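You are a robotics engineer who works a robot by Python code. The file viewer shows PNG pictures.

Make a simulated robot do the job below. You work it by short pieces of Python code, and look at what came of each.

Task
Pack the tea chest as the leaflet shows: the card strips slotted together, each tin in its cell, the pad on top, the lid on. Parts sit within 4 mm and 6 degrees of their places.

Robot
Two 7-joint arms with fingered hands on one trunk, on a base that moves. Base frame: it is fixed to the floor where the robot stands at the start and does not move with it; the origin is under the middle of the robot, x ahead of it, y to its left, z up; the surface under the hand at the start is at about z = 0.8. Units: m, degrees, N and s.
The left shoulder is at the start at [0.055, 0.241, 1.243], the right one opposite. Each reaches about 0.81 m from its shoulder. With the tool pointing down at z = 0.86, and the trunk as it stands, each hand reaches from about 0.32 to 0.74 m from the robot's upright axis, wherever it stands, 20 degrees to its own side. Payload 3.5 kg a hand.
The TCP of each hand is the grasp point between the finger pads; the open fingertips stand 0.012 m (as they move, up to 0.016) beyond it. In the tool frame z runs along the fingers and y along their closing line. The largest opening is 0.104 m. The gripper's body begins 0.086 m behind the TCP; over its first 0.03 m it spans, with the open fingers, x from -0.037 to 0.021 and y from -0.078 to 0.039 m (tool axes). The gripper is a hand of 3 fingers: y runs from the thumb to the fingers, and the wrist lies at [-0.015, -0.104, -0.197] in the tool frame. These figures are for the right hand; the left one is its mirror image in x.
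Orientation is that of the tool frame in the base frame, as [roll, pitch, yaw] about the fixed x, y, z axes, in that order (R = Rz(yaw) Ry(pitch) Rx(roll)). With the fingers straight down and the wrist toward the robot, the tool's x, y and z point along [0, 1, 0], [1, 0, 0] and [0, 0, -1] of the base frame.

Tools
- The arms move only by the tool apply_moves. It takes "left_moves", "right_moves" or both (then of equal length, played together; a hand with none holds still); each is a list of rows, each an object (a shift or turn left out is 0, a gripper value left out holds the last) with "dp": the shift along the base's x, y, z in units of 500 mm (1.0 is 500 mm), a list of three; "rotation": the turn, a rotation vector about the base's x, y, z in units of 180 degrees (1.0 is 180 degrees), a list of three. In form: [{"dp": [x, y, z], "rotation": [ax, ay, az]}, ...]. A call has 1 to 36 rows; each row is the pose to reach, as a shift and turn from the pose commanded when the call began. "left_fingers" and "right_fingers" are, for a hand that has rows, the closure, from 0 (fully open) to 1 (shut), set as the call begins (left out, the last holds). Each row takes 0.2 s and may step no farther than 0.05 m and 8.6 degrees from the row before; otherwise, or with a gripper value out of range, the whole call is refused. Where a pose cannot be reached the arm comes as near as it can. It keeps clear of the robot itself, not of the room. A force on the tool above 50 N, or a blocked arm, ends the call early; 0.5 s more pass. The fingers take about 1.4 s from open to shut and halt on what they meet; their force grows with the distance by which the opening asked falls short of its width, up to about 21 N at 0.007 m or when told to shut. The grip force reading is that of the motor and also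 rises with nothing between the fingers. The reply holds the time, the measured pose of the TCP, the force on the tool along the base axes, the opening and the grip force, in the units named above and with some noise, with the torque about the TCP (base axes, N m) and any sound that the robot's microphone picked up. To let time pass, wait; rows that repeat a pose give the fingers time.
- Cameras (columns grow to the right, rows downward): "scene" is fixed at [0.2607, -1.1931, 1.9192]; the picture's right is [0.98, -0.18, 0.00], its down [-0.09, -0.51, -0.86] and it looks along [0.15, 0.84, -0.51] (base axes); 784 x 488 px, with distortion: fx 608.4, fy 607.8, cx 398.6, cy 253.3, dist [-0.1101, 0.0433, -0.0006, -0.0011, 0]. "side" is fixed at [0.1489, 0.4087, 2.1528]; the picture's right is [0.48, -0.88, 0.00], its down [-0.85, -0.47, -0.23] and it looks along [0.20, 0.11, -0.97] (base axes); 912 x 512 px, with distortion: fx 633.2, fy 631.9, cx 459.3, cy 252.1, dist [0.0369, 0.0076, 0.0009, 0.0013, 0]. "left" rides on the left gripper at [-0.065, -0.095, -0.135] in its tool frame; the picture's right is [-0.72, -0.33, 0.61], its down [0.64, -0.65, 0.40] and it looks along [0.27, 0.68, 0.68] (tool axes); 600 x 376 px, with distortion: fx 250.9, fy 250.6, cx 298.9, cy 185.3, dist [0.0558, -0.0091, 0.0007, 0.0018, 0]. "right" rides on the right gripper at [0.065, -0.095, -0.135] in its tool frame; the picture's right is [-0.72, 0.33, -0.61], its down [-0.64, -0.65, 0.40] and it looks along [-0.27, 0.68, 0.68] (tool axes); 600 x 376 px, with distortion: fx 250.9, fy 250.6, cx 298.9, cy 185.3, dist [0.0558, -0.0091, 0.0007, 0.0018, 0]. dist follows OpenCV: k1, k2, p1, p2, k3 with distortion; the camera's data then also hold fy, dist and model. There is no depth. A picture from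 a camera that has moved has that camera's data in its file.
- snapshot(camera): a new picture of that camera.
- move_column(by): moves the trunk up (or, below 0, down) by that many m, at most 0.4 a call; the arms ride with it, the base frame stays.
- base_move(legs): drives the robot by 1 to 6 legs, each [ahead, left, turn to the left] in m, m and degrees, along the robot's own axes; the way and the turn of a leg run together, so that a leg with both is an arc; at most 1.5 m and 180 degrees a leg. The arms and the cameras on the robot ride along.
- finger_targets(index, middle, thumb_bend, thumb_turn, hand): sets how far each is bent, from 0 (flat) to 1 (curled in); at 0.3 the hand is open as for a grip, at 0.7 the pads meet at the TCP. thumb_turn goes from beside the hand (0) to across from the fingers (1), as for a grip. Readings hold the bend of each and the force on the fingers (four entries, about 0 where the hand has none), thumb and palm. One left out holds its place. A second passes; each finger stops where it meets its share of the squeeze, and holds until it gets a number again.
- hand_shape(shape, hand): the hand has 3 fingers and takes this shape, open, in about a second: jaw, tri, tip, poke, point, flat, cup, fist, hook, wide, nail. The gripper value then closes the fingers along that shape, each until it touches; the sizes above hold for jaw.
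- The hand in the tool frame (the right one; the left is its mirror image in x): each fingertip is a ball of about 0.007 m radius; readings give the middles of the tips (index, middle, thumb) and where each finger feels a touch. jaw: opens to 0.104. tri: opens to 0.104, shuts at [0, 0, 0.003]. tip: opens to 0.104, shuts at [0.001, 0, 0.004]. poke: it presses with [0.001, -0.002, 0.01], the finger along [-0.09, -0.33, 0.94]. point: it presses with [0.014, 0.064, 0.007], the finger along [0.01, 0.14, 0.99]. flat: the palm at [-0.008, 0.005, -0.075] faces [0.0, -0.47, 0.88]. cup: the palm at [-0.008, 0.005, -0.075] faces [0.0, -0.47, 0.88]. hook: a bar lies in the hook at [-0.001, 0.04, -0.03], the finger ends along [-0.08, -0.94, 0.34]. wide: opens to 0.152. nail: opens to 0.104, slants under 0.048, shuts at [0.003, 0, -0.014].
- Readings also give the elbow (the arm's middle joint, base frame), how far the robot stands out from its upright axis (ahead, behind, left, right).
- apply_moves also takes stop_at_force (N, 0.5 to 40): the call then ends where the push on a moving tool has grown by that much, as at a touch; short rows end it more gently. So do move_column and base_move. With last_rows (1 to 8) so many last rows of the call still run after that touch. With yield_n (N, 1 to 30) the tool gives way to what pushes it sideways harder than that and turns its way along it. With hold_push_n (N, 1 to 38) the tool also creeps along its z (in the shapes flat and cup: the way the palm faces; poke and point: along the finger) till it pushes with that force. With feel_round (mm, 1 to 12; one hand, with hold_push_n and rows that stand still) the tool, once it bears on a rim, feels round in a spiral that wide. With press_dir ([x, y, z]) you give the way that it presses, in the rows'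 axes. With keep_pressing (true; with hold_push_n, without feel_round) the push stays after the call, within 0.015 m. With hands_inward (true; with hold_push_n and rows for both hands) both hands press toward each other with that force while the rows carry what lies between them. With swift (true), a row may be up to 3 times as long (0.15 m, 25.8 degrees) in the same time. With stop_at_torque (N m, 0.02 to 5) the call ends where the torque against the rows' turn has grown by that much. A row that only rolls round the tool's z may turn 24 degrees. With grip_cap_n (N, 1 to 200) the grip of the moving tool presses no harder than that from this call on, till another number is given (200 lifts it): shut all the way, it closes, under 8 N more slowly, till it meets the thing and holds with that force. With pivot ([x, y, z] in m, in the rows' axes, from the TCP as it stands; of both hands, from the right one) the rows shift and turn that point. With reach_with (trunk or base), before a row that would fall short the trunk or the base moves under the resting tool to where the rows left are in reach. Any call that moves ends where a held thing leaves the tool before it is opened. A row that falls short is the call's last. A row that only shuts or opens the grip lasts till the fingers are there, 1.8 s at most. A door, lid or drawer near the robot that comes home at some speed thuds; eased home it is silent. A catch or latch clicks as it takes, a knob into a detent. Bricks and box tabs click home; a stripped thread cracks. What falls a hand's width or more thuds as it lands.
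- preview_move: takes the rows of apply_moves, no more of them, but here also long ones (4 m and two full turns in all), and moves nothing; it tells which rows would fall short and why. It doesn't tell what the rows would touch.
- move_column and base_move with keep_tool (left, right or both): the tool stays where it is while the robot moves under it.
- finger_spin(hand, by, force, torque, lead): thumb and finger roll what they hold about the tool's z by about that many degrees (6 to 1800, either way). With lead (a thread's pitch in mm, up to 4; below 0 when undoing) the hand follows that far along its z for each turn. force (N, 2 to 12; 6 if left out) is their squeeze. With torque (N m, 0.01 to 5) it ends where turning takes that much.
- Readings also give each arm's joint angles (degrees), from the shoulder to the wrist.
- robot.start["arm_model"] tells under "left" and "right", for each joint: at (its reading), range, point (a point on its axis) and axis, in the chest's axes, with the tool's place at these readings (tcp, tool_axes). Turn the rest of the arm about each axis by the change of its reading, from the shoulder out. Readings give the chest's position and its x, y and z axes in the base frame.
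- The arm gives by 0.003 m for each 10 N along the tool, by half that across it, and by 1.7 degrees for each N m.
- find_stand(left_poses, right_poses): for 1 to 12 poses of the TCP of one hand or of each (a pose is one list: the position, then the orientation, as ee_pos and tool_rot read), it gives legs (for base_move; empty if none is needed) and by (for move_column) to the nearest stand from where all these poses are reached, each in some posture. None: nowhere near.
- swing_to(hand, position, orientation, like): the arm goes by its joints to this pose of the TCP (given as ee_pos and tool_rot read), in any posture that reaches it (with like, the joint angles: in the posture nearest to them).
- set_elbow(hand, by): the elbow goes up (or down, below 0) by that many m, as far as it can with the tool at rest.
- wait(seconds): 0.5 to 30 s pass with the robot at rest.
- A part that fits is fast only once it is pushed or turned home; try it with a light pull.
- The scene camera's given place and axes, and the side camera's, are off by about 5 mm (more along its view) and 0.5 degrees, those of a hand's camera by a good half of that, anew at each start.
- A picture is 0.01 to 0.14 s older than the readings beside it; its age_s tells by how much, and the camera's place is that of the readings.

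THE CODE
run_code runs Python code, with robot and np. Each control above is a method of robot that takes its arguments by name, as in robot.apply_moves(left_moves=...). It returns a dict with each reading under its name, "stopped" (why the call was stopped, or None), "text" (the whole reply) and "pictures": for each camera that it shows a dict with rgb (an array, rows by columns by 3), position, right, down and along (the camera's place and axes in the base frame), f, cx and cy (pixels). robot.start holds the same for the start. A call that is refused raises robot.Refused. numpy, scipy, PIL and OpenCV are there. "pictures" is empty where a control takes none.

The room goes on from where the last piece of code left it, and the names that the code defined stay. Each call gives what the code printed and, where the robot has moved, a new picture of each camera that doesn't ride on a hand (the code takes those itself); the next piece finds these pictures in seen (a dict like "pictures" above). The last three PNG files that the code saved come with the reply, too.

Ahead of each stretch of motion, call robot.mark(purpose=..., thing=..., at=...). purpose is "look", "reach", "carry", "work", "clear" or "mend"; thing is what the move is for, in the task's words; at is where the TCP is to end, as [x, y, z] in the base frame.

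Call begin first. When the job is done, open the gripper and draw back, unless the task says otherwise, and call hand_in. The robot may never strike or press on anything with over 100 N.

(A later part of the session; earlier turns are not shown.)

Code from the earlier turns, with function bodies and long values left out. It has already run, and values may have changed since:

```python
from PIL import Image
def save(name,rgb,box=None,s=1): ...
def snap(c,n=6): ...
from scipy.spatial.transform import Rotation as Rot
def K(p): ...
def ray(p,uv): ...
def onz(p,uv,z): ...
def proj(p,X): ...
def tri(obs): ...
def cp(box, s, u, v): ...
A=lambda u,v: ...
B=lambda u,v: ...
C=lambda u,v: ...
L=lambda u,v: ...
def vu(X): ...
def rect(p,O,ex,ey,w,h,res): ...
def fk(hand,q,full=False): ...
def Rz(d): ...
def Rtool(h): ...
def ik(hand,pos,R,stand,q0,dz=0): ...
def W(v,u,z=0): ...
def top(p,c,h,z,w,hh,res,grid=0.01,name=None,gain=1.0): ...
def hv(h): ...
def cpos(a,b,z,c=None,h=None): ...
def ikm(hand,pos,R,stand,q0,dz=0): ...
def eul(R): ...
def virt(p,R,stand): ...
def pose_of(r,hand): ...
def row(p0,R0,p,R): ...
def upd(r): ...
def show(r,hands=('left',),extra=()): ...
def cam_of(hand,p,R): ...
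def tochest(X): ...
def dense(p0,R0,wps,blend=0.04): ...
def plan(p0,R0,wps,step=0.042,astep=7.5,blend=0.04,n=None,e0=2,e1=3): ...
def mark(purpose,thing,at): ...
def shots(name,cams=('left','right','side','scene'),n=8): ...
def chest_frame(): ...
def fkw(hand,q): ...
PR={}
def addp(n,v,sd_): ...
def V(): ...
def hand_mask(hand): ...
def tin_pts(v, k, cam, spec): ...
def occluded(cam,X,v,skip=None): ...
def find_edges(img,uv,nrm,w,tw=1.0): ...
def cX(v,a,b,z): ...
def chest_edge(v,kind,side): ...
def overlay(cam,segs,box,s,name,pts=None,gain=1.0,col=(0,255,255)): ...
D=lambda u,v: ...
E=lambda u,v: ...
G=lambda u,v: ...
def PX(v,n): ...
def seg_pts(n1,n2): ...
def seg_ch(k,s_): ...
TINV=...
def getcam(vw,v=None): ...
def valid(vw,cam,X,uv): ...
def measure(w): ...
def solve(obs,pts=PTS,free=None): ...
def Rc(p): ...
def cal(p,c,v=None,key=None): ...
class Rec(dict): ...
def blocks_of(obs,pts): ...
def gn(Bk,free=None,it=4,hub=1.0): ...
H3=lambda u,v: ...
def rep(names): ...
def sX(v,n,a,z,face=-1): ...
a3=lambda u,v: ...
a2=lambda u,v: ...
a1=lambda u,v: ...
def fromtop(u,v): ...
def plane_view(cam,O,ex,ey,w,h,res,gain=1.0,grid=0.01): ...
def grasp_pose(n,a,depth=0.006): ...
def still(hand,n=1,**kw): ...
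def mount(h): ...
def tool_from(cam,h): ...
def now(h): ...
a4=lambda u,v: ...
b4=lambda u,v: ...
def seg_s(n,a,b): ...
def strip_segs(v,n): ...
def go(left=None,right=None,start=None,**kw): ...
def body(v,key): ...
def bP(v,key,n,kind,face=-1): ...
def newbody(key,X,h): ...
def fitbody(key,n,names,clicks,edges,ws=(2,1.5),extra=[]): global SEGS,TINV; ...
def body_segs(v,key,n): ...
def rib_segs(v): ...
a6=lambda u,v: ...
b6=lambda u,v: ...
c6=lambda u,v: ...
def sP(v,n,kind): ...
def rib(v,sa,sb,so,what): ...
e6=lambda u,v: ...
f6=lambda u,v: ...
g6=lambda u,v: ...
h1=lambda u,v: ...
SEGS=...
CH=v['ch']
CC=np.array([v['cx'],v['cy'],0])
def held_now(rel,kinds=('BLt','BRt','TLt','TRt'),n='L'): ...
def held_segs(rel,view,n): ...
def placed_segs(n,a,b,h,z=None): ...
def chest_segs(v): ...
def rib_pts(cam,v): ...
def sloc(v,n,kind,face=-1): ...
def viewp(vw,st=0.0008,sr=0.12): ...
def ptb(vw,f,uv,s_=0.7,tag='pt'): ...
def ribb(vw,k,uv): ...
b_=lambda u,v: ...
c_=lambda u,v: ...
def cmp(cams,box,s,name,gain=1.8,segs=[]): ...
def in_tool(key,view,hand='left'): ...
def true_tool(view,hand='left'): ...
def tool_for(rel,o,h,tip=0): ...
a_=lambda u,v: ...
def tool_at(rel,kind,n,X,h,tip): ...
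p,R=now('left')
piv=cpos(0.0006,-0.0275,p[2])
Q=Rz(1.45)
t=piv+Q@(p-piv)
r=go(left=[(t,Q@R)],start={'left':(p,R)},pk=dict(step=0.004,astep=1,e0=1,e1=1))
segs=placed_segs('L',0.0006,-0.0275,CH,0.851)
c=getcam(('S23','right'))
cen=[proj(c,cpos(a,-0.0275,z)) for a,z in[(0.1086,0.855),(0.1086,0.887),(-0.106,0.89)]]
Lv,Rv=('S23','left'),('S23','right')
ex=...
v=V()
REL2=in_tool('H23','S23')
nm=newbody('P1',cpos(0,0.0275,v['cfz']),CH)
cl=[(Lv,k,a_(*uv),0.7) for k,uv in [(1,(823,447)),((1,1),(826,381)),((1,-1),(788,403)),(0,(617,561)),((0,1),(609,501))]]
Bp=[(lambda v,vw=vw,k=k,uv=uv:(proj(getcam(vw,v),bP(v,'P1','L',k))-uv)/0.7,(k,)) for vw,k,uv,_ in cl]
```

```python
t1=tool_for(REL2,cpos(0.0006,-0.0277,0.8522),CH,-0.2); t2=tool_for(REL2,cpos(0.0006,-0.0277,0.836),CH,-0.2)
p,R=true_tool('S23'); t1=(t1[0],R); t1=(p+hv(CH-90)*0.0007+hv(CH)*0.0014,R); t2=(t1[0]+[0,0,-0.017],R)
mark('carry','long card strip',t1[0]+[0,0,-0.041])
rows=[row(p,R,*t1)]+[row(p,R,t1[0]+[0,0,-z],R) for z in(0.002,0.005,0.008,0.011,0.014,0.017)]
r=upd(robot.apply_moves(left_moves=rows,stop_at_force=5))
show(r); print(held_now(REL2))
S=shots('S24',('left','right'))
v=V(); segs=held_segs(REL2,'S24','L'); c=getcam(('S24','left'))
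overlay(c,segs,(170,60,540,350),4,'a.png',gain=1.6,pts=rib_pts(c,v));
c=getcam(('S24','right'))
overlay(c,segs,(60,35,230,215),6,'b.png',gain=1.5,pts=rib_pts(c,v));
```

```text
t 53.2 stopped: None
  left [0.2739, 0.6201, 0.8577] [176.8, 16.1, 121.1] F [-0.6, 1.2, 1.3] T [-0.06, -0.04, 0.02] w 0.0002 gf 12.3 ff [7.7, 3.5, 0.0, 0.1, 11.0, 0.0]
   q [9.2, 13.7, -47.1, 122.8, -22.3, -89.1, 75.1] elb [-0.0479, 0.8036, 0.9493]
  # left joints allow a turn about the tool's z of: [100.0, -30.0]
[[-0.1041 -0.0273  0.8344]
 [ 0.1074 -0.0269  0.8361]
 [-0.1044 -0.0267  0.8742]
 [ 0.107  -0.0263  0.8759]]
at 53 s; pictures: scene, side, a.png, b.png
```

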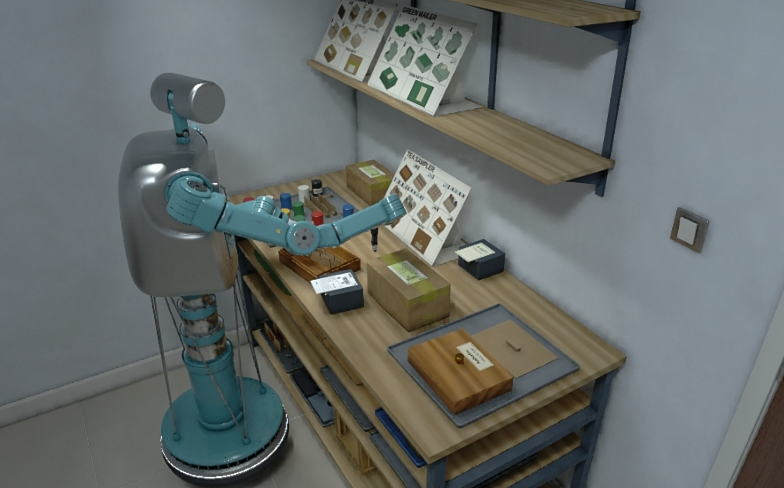

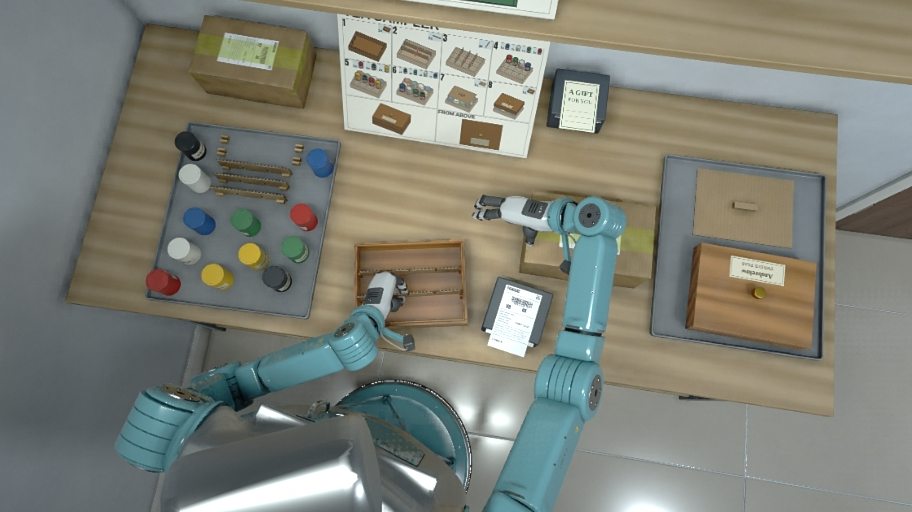

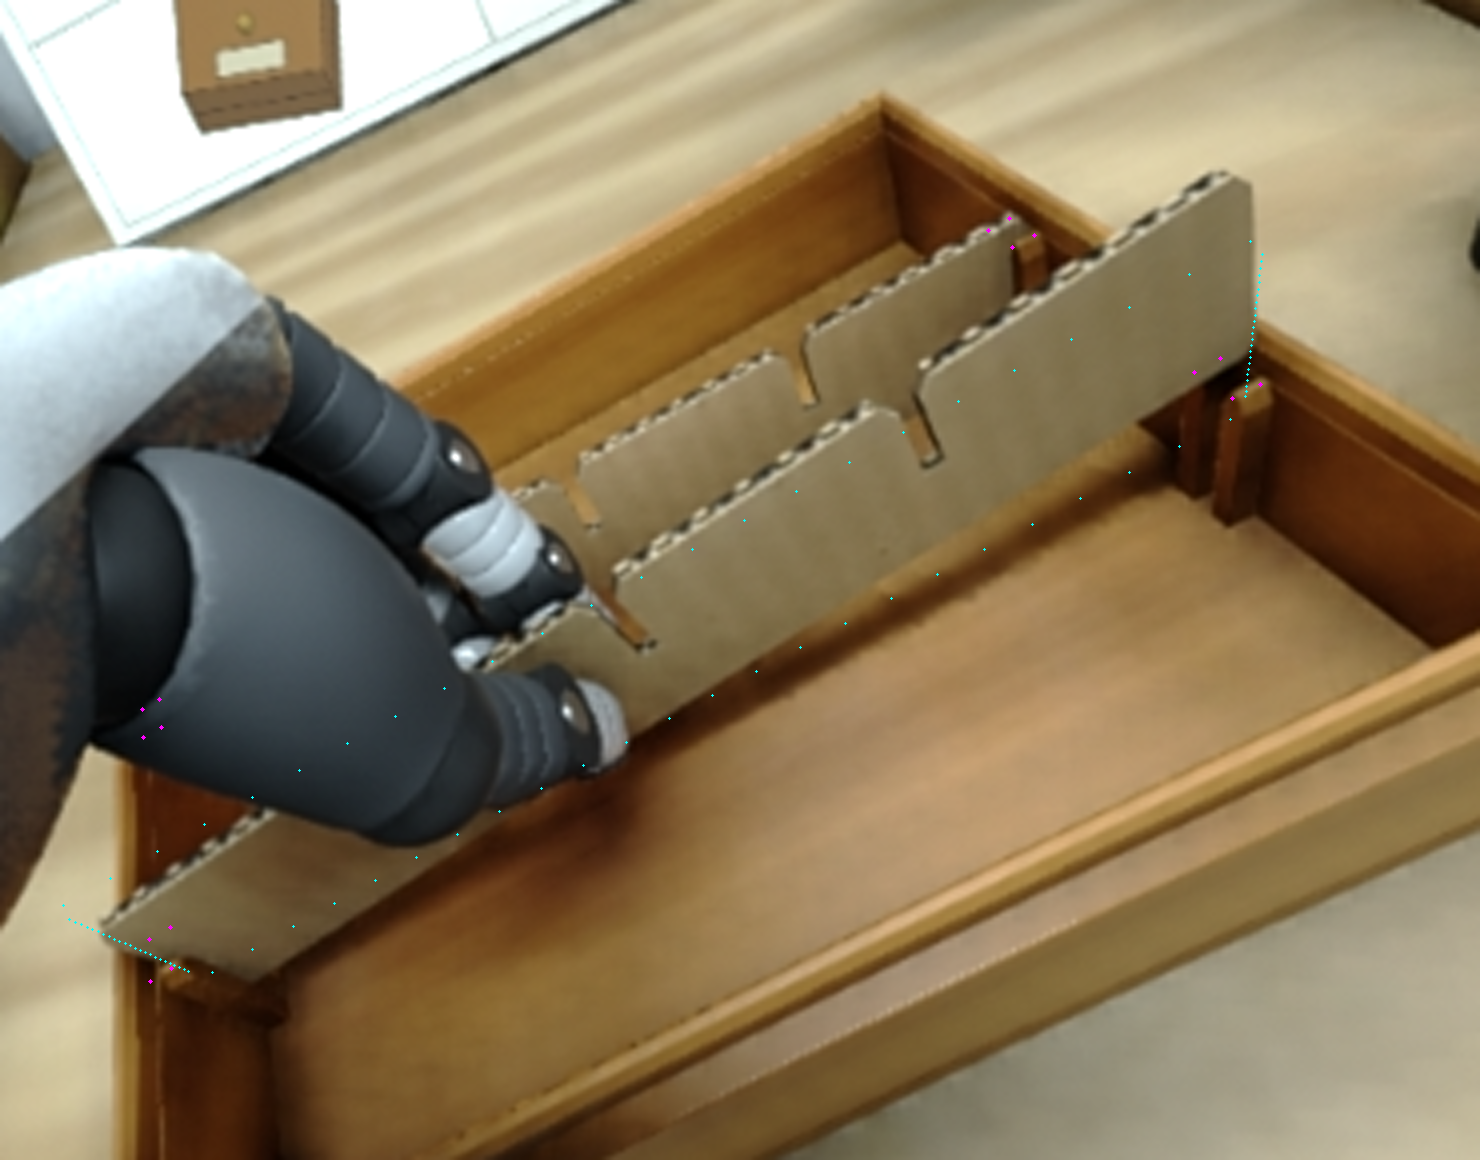

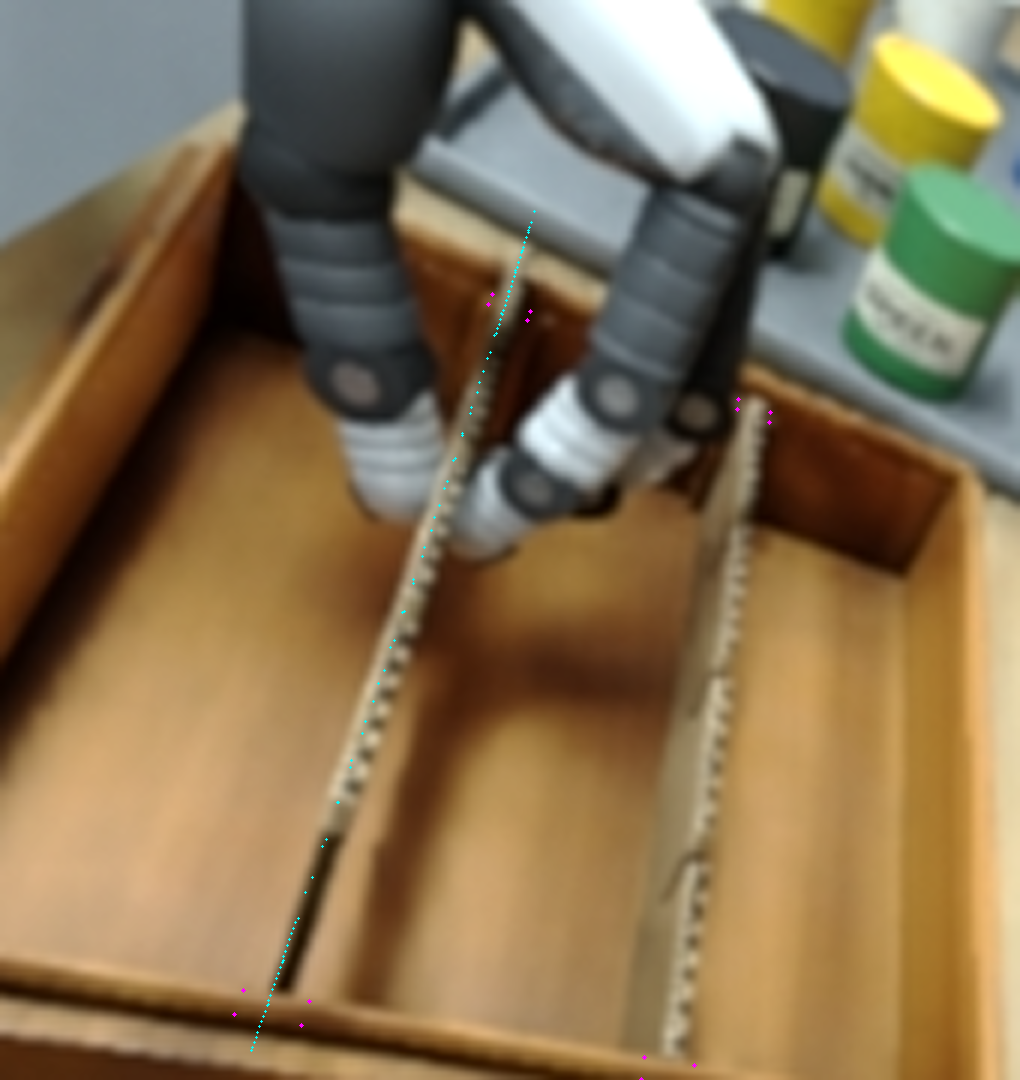

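```python
Lv,Rv=('S24','left'),('S24','right')
nm=newbody('H24',cpos(0,-0.0275,0.838),CH)+viewp(Lv); PR['H24Ry'][:2]=[-7,-7]
ex=[ribb(Lv,k,a_(*uv)) for k,uv in [((1,-1,-1,'ri'),(1237,392)),((1,-1,-1,'rw'),(1263,378)),((1,-1,-1,'fif'),(1229,526)),((1,-1,-1,'fwf'),(1254,514)),((1,-1,1,'fif'),(1197,498)),((1,1,-1,'ri'),(1014,246)),((1,1,-1,'rw'),(1036,233)),((-1,-1,-1,'ri'),(181,962)),((-1,-1,-1,'rw'),(161,974)),((-1,-1,-1,'fif'),(288,1020))]]+[ptb(Lv,lambda v:cX(v,v['cia'],v['cib'],v['cfz']),a_(902,240))]
cl=[(Lv,k,a_(*uv),0.7) for k,uv in [('TRt',(1235,175)),('TRe',(1252,186)),(1,(932,467)),((1,1),(929,368)),((1,-1),(870,407)),(0,(645,648)),((0,1),(620,574)),('TLe',(105,941))]]
cl+=[(Rv,k,b_(*uv),0.7) for k,uv in [('TLc',(515,262)),('BRe0',(283,988)),('TRe0',(333,838))]]
Bx=fitbody('H24','L',nm,cl,[(Lv,'BLt','BRt',0.05,0.95,-1),(Lv,'TRe','BRe',0.1,0.7,-1)],extra=ex)
v=V(); print(tochest([bP(v,'H24','L',k,0) for k in('BLt','BLe','TLe','BRt','BRe','TRt')]))
REL2=in_tool('H24','S24'); print(REL2[0],Rot.from_matrix(REL2[1]@np.diag([-1,1,-1.])).as_euler('xyz',degrees=True),tochest(true_tool('S24')[0]),tochest(true_tool('S23')[0]))
```

```text
click (('S24', 'left'), 1) [ 0.6 -1.6]
  click (('S24', 'left'), (1, 1)) [0.4 1.6]
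  click (('S24', 'left'), (1, -1)) [2.2 0.3]
  click (('S24', 'right'), 'TLc') [ 3.1 -3.6]
  edges [('left', 10, -0.04), ('left', 40, 0.09)]
   H24X 0.2846±0.0003; H24Y 0.6040±0.0002; H24Z 0.8381±0.0004; H24H 31.5269±0.1498; H24Rx -0.9329±0.3794; H24Ry -7.0936±0.2076; S24left_tx -0.0007±0.0004; S24left_rx -0.0250±0.0973; S24left_ty 0.0005±0.0004; S24left_ry -0.1051±0.0958; S24left_tz -0.0007±0.0003; S24left_rz 0.0313±0.0752
[[-0.1026 -0.028   0.825 ]
 [-0.1053 -0.028   0.8288]
 [-0.1092 -0.0275  0.8601]
 [ 0.1073 -0.0272  0.8511]
 [ 0.109  -0.0271  0.8555]
 [ 0.1023 -0.0266  0.8906]]
[-0.0135 -0.0007  0.0245] [3.9448 9.0146 0.0276] [-0.0174 -0.0282  0.8579] [-0.018  -0.0297  0.8748]
at 53 s; pictures: none, as the robot has not moved
```

```python
p,R=true_tool('S24')
A_=cpos(-0.0192,-0.0284,0.8644); piv=cpos(-0.1085,-0.0284,0.8535)
def rot_about(piv,axis,deg,p,R): Q=Rot.from_rotvec(np.array(axis)*np.radians(deg)).as_matrix(); return piv+Q@(p-piv),Q@R
poses=[(p+(A_-p)*np.array([1,1,1])*s,R) for s in(0.35,0.7,1.0,1.0)]+[rot_about(piv,hv(CH),d,A_,R) for d in(0.8,1.9,3.1,4.3,5.2,5.5)]
print(tochest(poses[-1][0]))
mark('mend','long card strip',poses[-1][0])
r=upd(robot.apply_moves(left_moves=[row(p,R,*x) for x in poses],stop_at_force=7))
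show(r)
S=shots('S25',('left','right'))
v=V(); segs=placed_segs('L',0,-0.0275,CH,0.834); c=getcam(('S25','left'))
overlay(c,segs,(170,60,540,350),4,'a.png',gain=1.6,pts=rib_pts(c,v));
c=getcam(('S25','right'))
overlay(c,segs,(60,35,230,215),6,'b.png',gain=1.5,pts=rib_pts(c,v));
```

```text
[-0.0186 -0.0284  0.8558]
t 55.5 stopped: None
  left [0.2742, 0.6189, 0.8541] [176.9, 10.4, 121.0] F [1.2, -1.2, 0.2] T [-0.04, 0.0, -0.01] w 0.0002 gf 11.7 ff [6.8, 4.1, 0.0, 0.0, 10.9, 0.1]
   q [11.6, 11.1, -48.5, 120.0, -23.9, -94.2, 71.8] elb [-0.0377, 0.7925, 0.9446]
  # left joints allow a turn about the tool's z of: [330.0, -30.0]
at 56 s; pictures: scene, side, a.png, b.png
```

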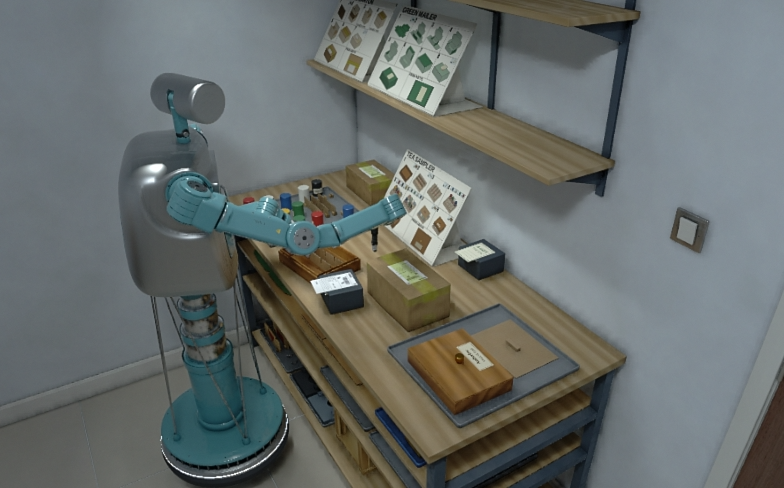

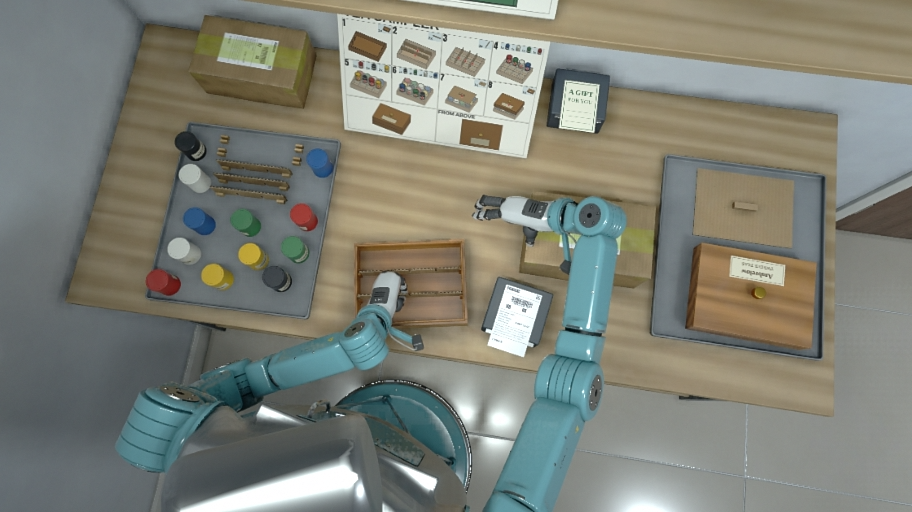

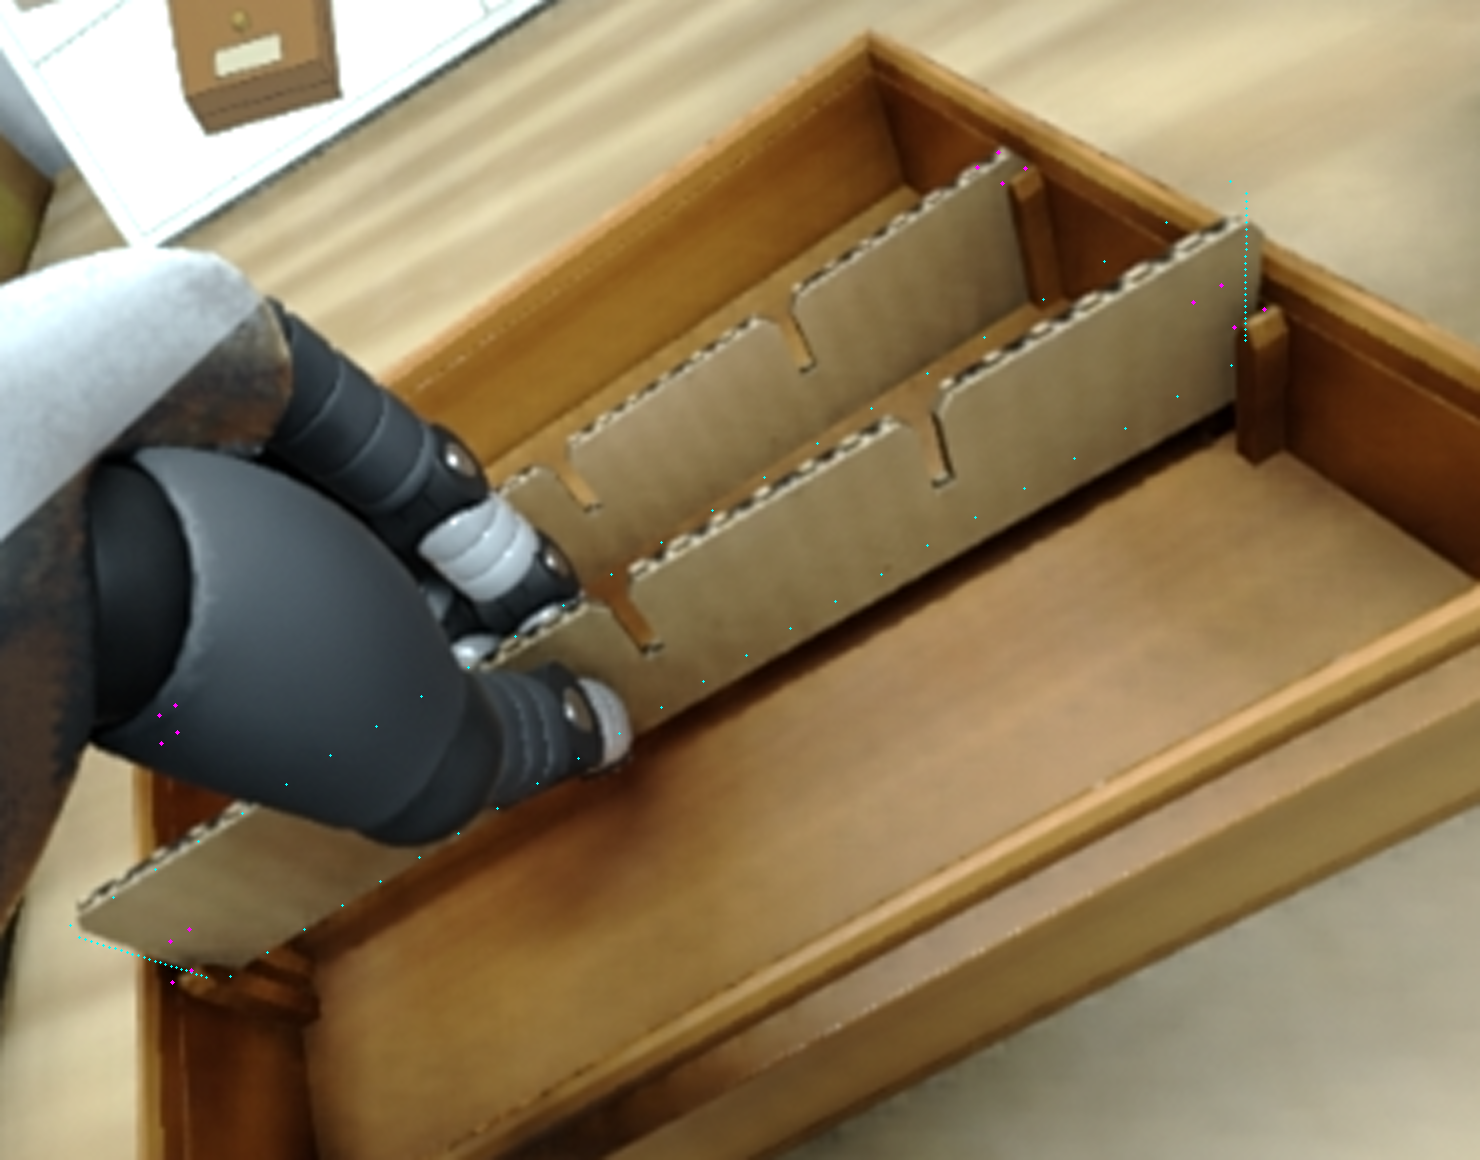

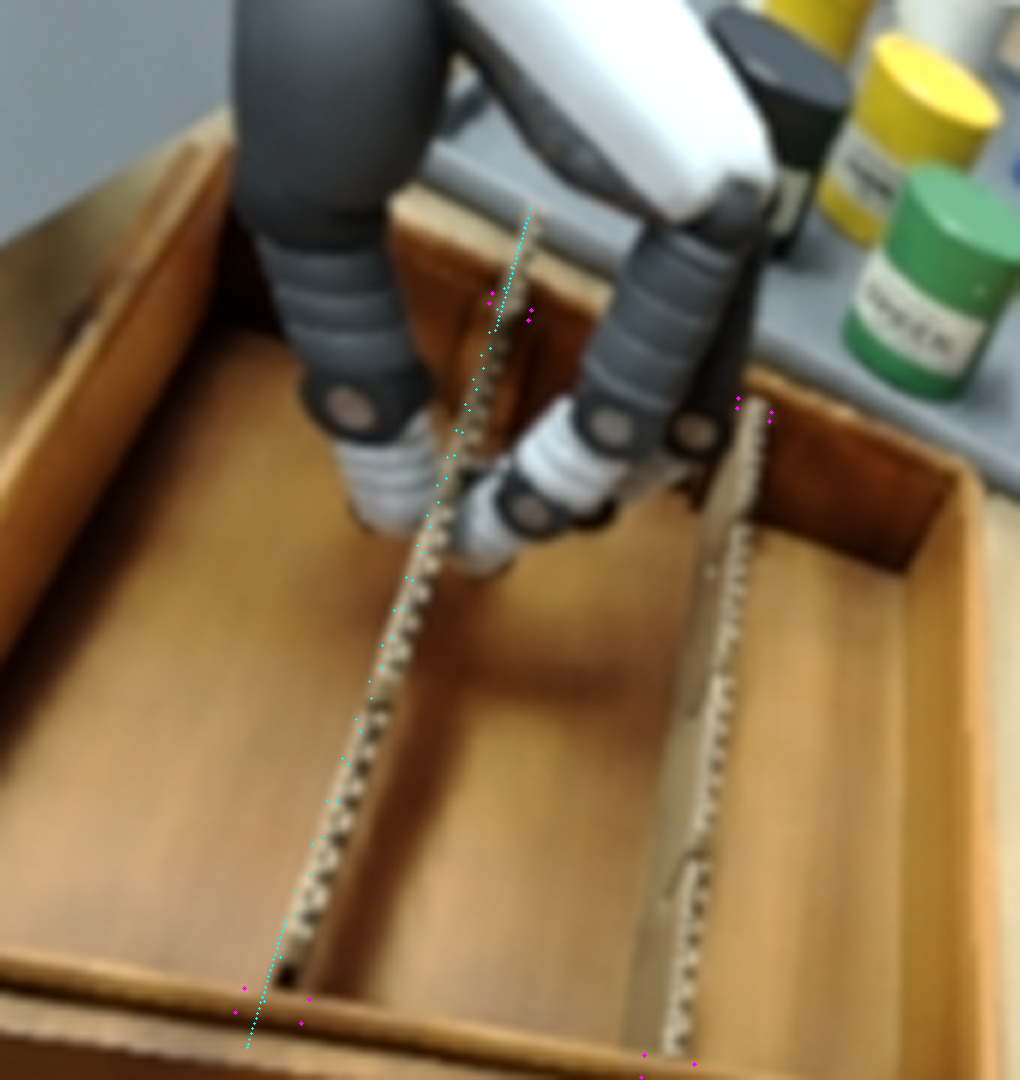

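```python
p,R=now('left'); ea=hv(CH-90)
A_=p+ea*0.0012-hv(CH)*0.0005; piv=p+ea*0.127; piv[2]=p[2]-0.002
poses=[(A_,R)]+[rot_about(piv,hv(CH),-d,A_,R) for d in(0.9,1.9,2.7)]
pe,Re=poses[-1]; pe=pe-ea*0.0004
poses+=[(pe+[0,0,-z],Re) for z in(0.003,0.006,0.009,0.012,0.015,0.018)]
mark('carry','long card strip',pe+[0,0,-0.013])
r=upd(robot.apply_moves(left_moves=[row(p,R,*x) for x in poses],stop_at_force=8))
show(r)
S=shots('S26',('left','right'))
v=V(); segs=placed_segs('L',0,-0.0275,CH); c=getcam(('S26','left'))
overlay(c,segs,(170,60,540,350),4,'a.png',gain=1.6,pts=rib_pts(c,v));
c=getcam(('S26','right'))
overlay(c,segs,(60,35,230,215),6,'b.png',gain=1.5,pts=rib_pts(c,v));
```

```text
t 57.8 stopped: None
  left [0.2737, 0.6195, 0.8318] [176.5, 13.6, 121.0] F [0.2, 1.2, 5.4] T [-0.02, -0.02, 0.01] w 0.0002 gf 12.1 ff [8.2, 4.1, 0.0, 0.1, 11.7, 0.0]
   q [9.2, 13.3, -48.6, 117.9, -24.0, -87.2, 76.3] elb [-0.0513, 0.8041, 0.947]
  # left joints allow a turn about the tool's z of: [100.0, -30.0]
at 58 s; pictures: scene, side, a.png, b.png
```

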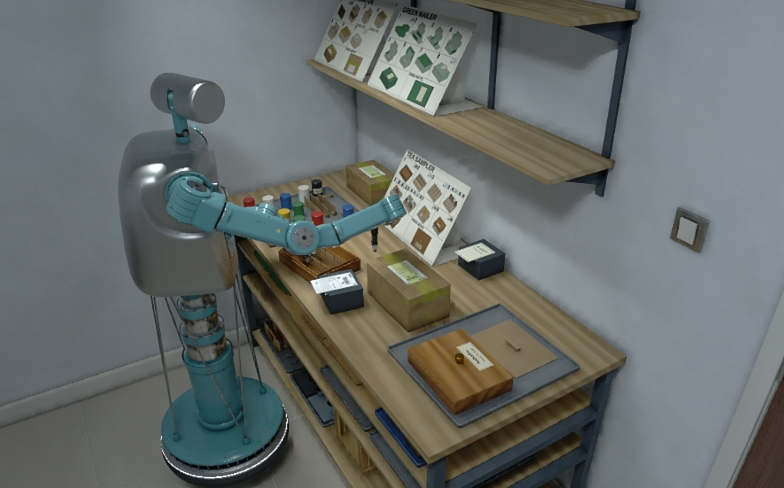

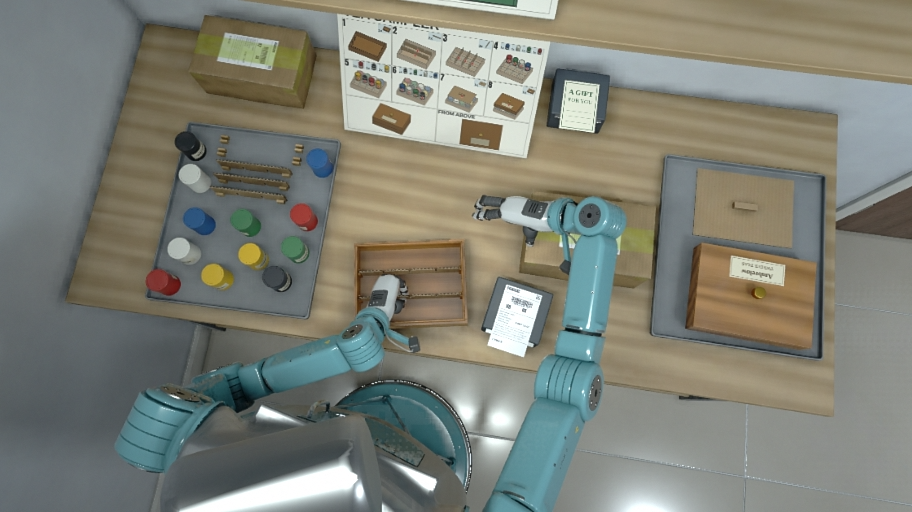

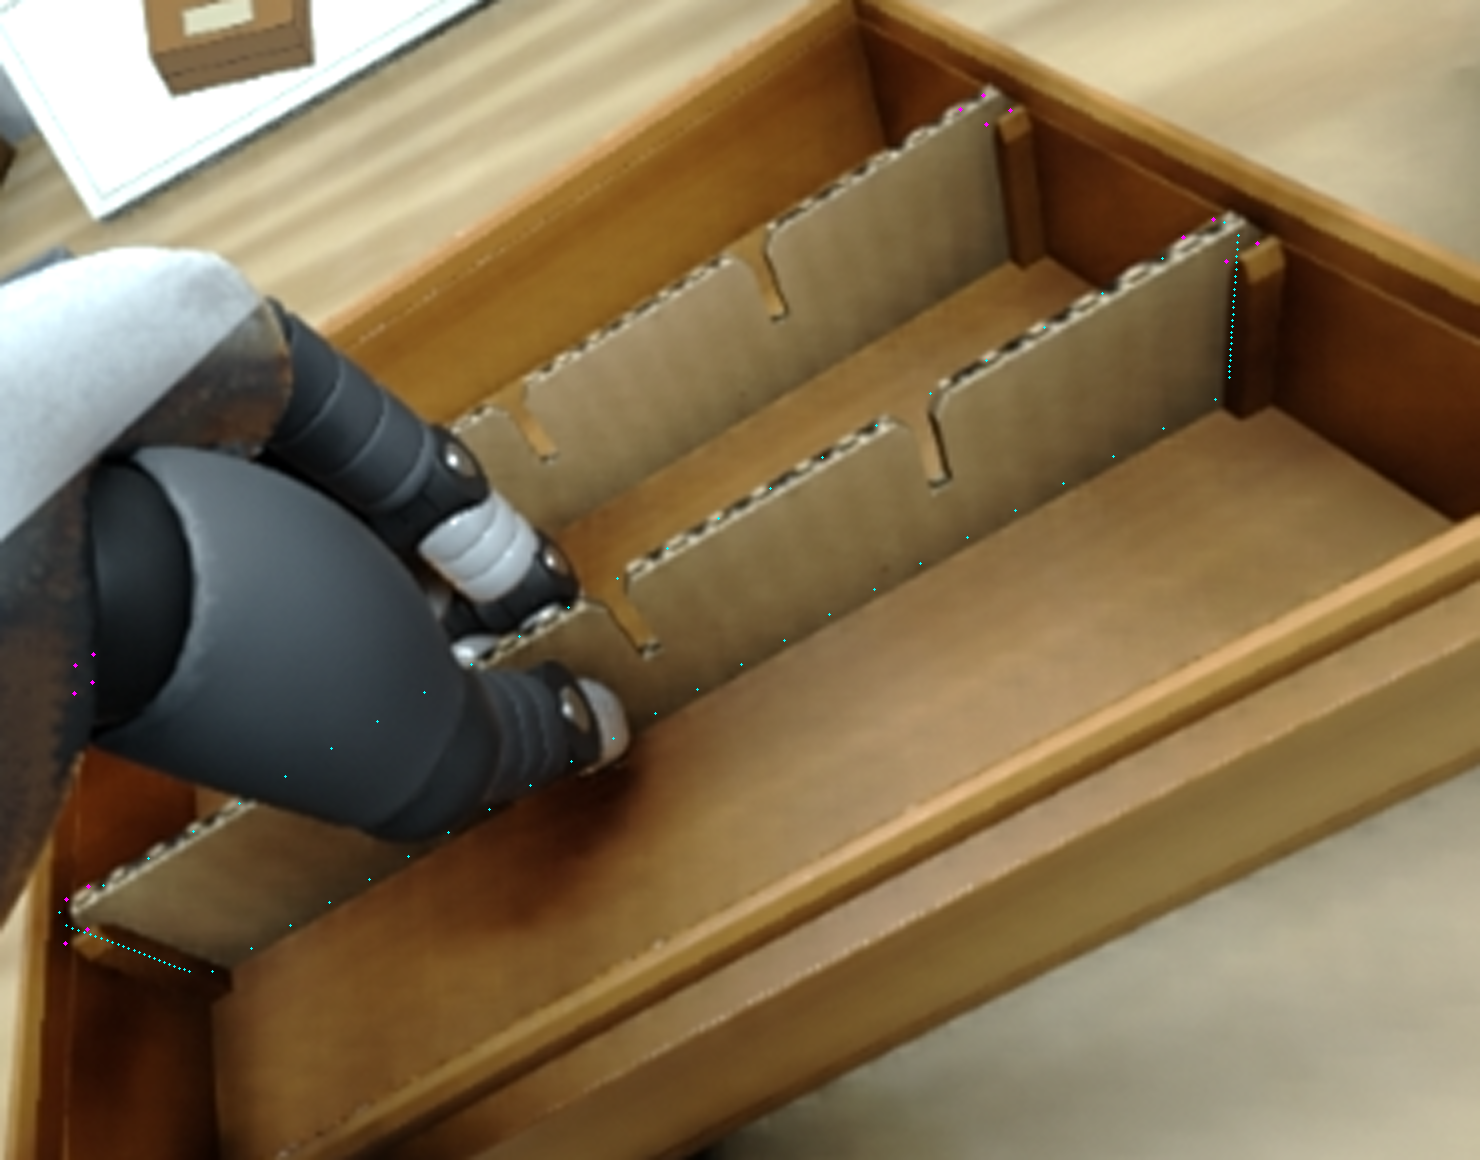

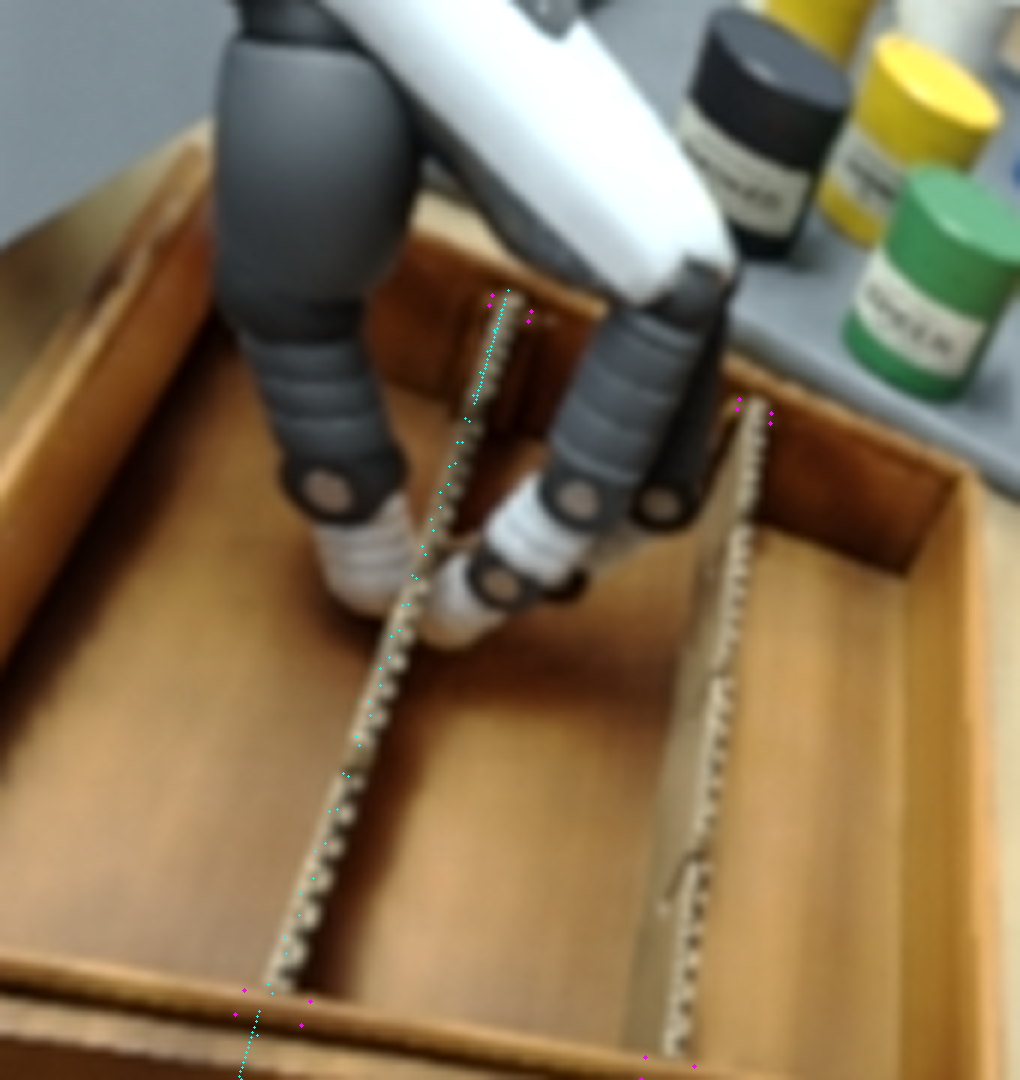

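```python
q_=lambda u,v:cp((200,70),4,u,v); V10=('S10','left')
nm=viewp(V10,0.0012,0.15)
B10=[ptb(V10,(lambda v,k=k:sP(v,'L2',k)),q_(*uv),0.7,k) for k,uv in [('TRt',(1121,86)),('TRe',(1139,92)),(1,(826,406)),((1,1),(812,318)),((1,-1),(760,367)),(0,(561,610)),((0,1),(528,554)),('TLe',(86,916))]]
keep=SEGS,TINV
gn(B10,nm,it=3,hub=3)
SEGS=[(V10,seg_s('L2','BLt','BRt'),0.6,0.82),(V10,seg_s('L2','TRe','BRe'),0.1,0.8)]; TINV=[(V10,['k2','b2'])]
for w in(2,1.5): ob=blocks_of(measure(w),{})[:-1]; sd_,cost=gn(B10+ob,nm,it=2)
SEGS,TINV=keep
v=V(); print({k:round(v[k],4) for k in nm})
c=getcam(V10); ims=[]
for n in('S1','S2'):
    O=sX(v,n,0,0.825,-1); ims.append(plane_view(c,O,hv(v[n+'h']-90),np.array([0,0,1.]),0.18,0.06,0.000125,1.8))
Image.fromarray(np.vstack(ims)).save('a.png')
# inner width of the chest, from the last view
Lv=('S26','left'); nm=viewp(Lv,0.0012,0.15)
ex=[ribb(Lv,k,a_(*uv)) for k,uv in [((1,-1,-1,'ri'),(1246,252)),((1,-1,-1,'rw'),(1273,237)),((1,-1,-1,'fif'),(1242,420)),((1,-1,-1,'fwf'),(1272,405)),((1,1,-1,'ri'),(1000,119)),((1,1,-1,'rw'),(1022,106)),((1,1,-1,'fif'),(1023,269)),((1,1,-1,'fwf'),(1045,257)),((-1,-1,-1,'ri'),(98,928)),((-1,-1,-1,'rw'),(76,942)),((-1,-1,-1,'fif'),(232,990))]]
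gn(ex,nm,it=3); v=V(); c=getcam(Lv)
top(c,CC,CH,0.854,0.27,0.21,0.0002,name='b.png',gain=1.6);
top(getcam(('S3','right')),CC,CH,0.854,0.27,0.21,0.0002,name='c.png',gain=1.4);
```

```text
{'S10left_tx': -0.0007, 'S10left_rx': -0.0077, 'S10left_ty': 0.0018, 'S10left_ry': 0.158, 'S10left_tz': -0.0005, 'S10left_rz': -0.1328}
at 58 s; pictures: a.png, b.png, c.png
```

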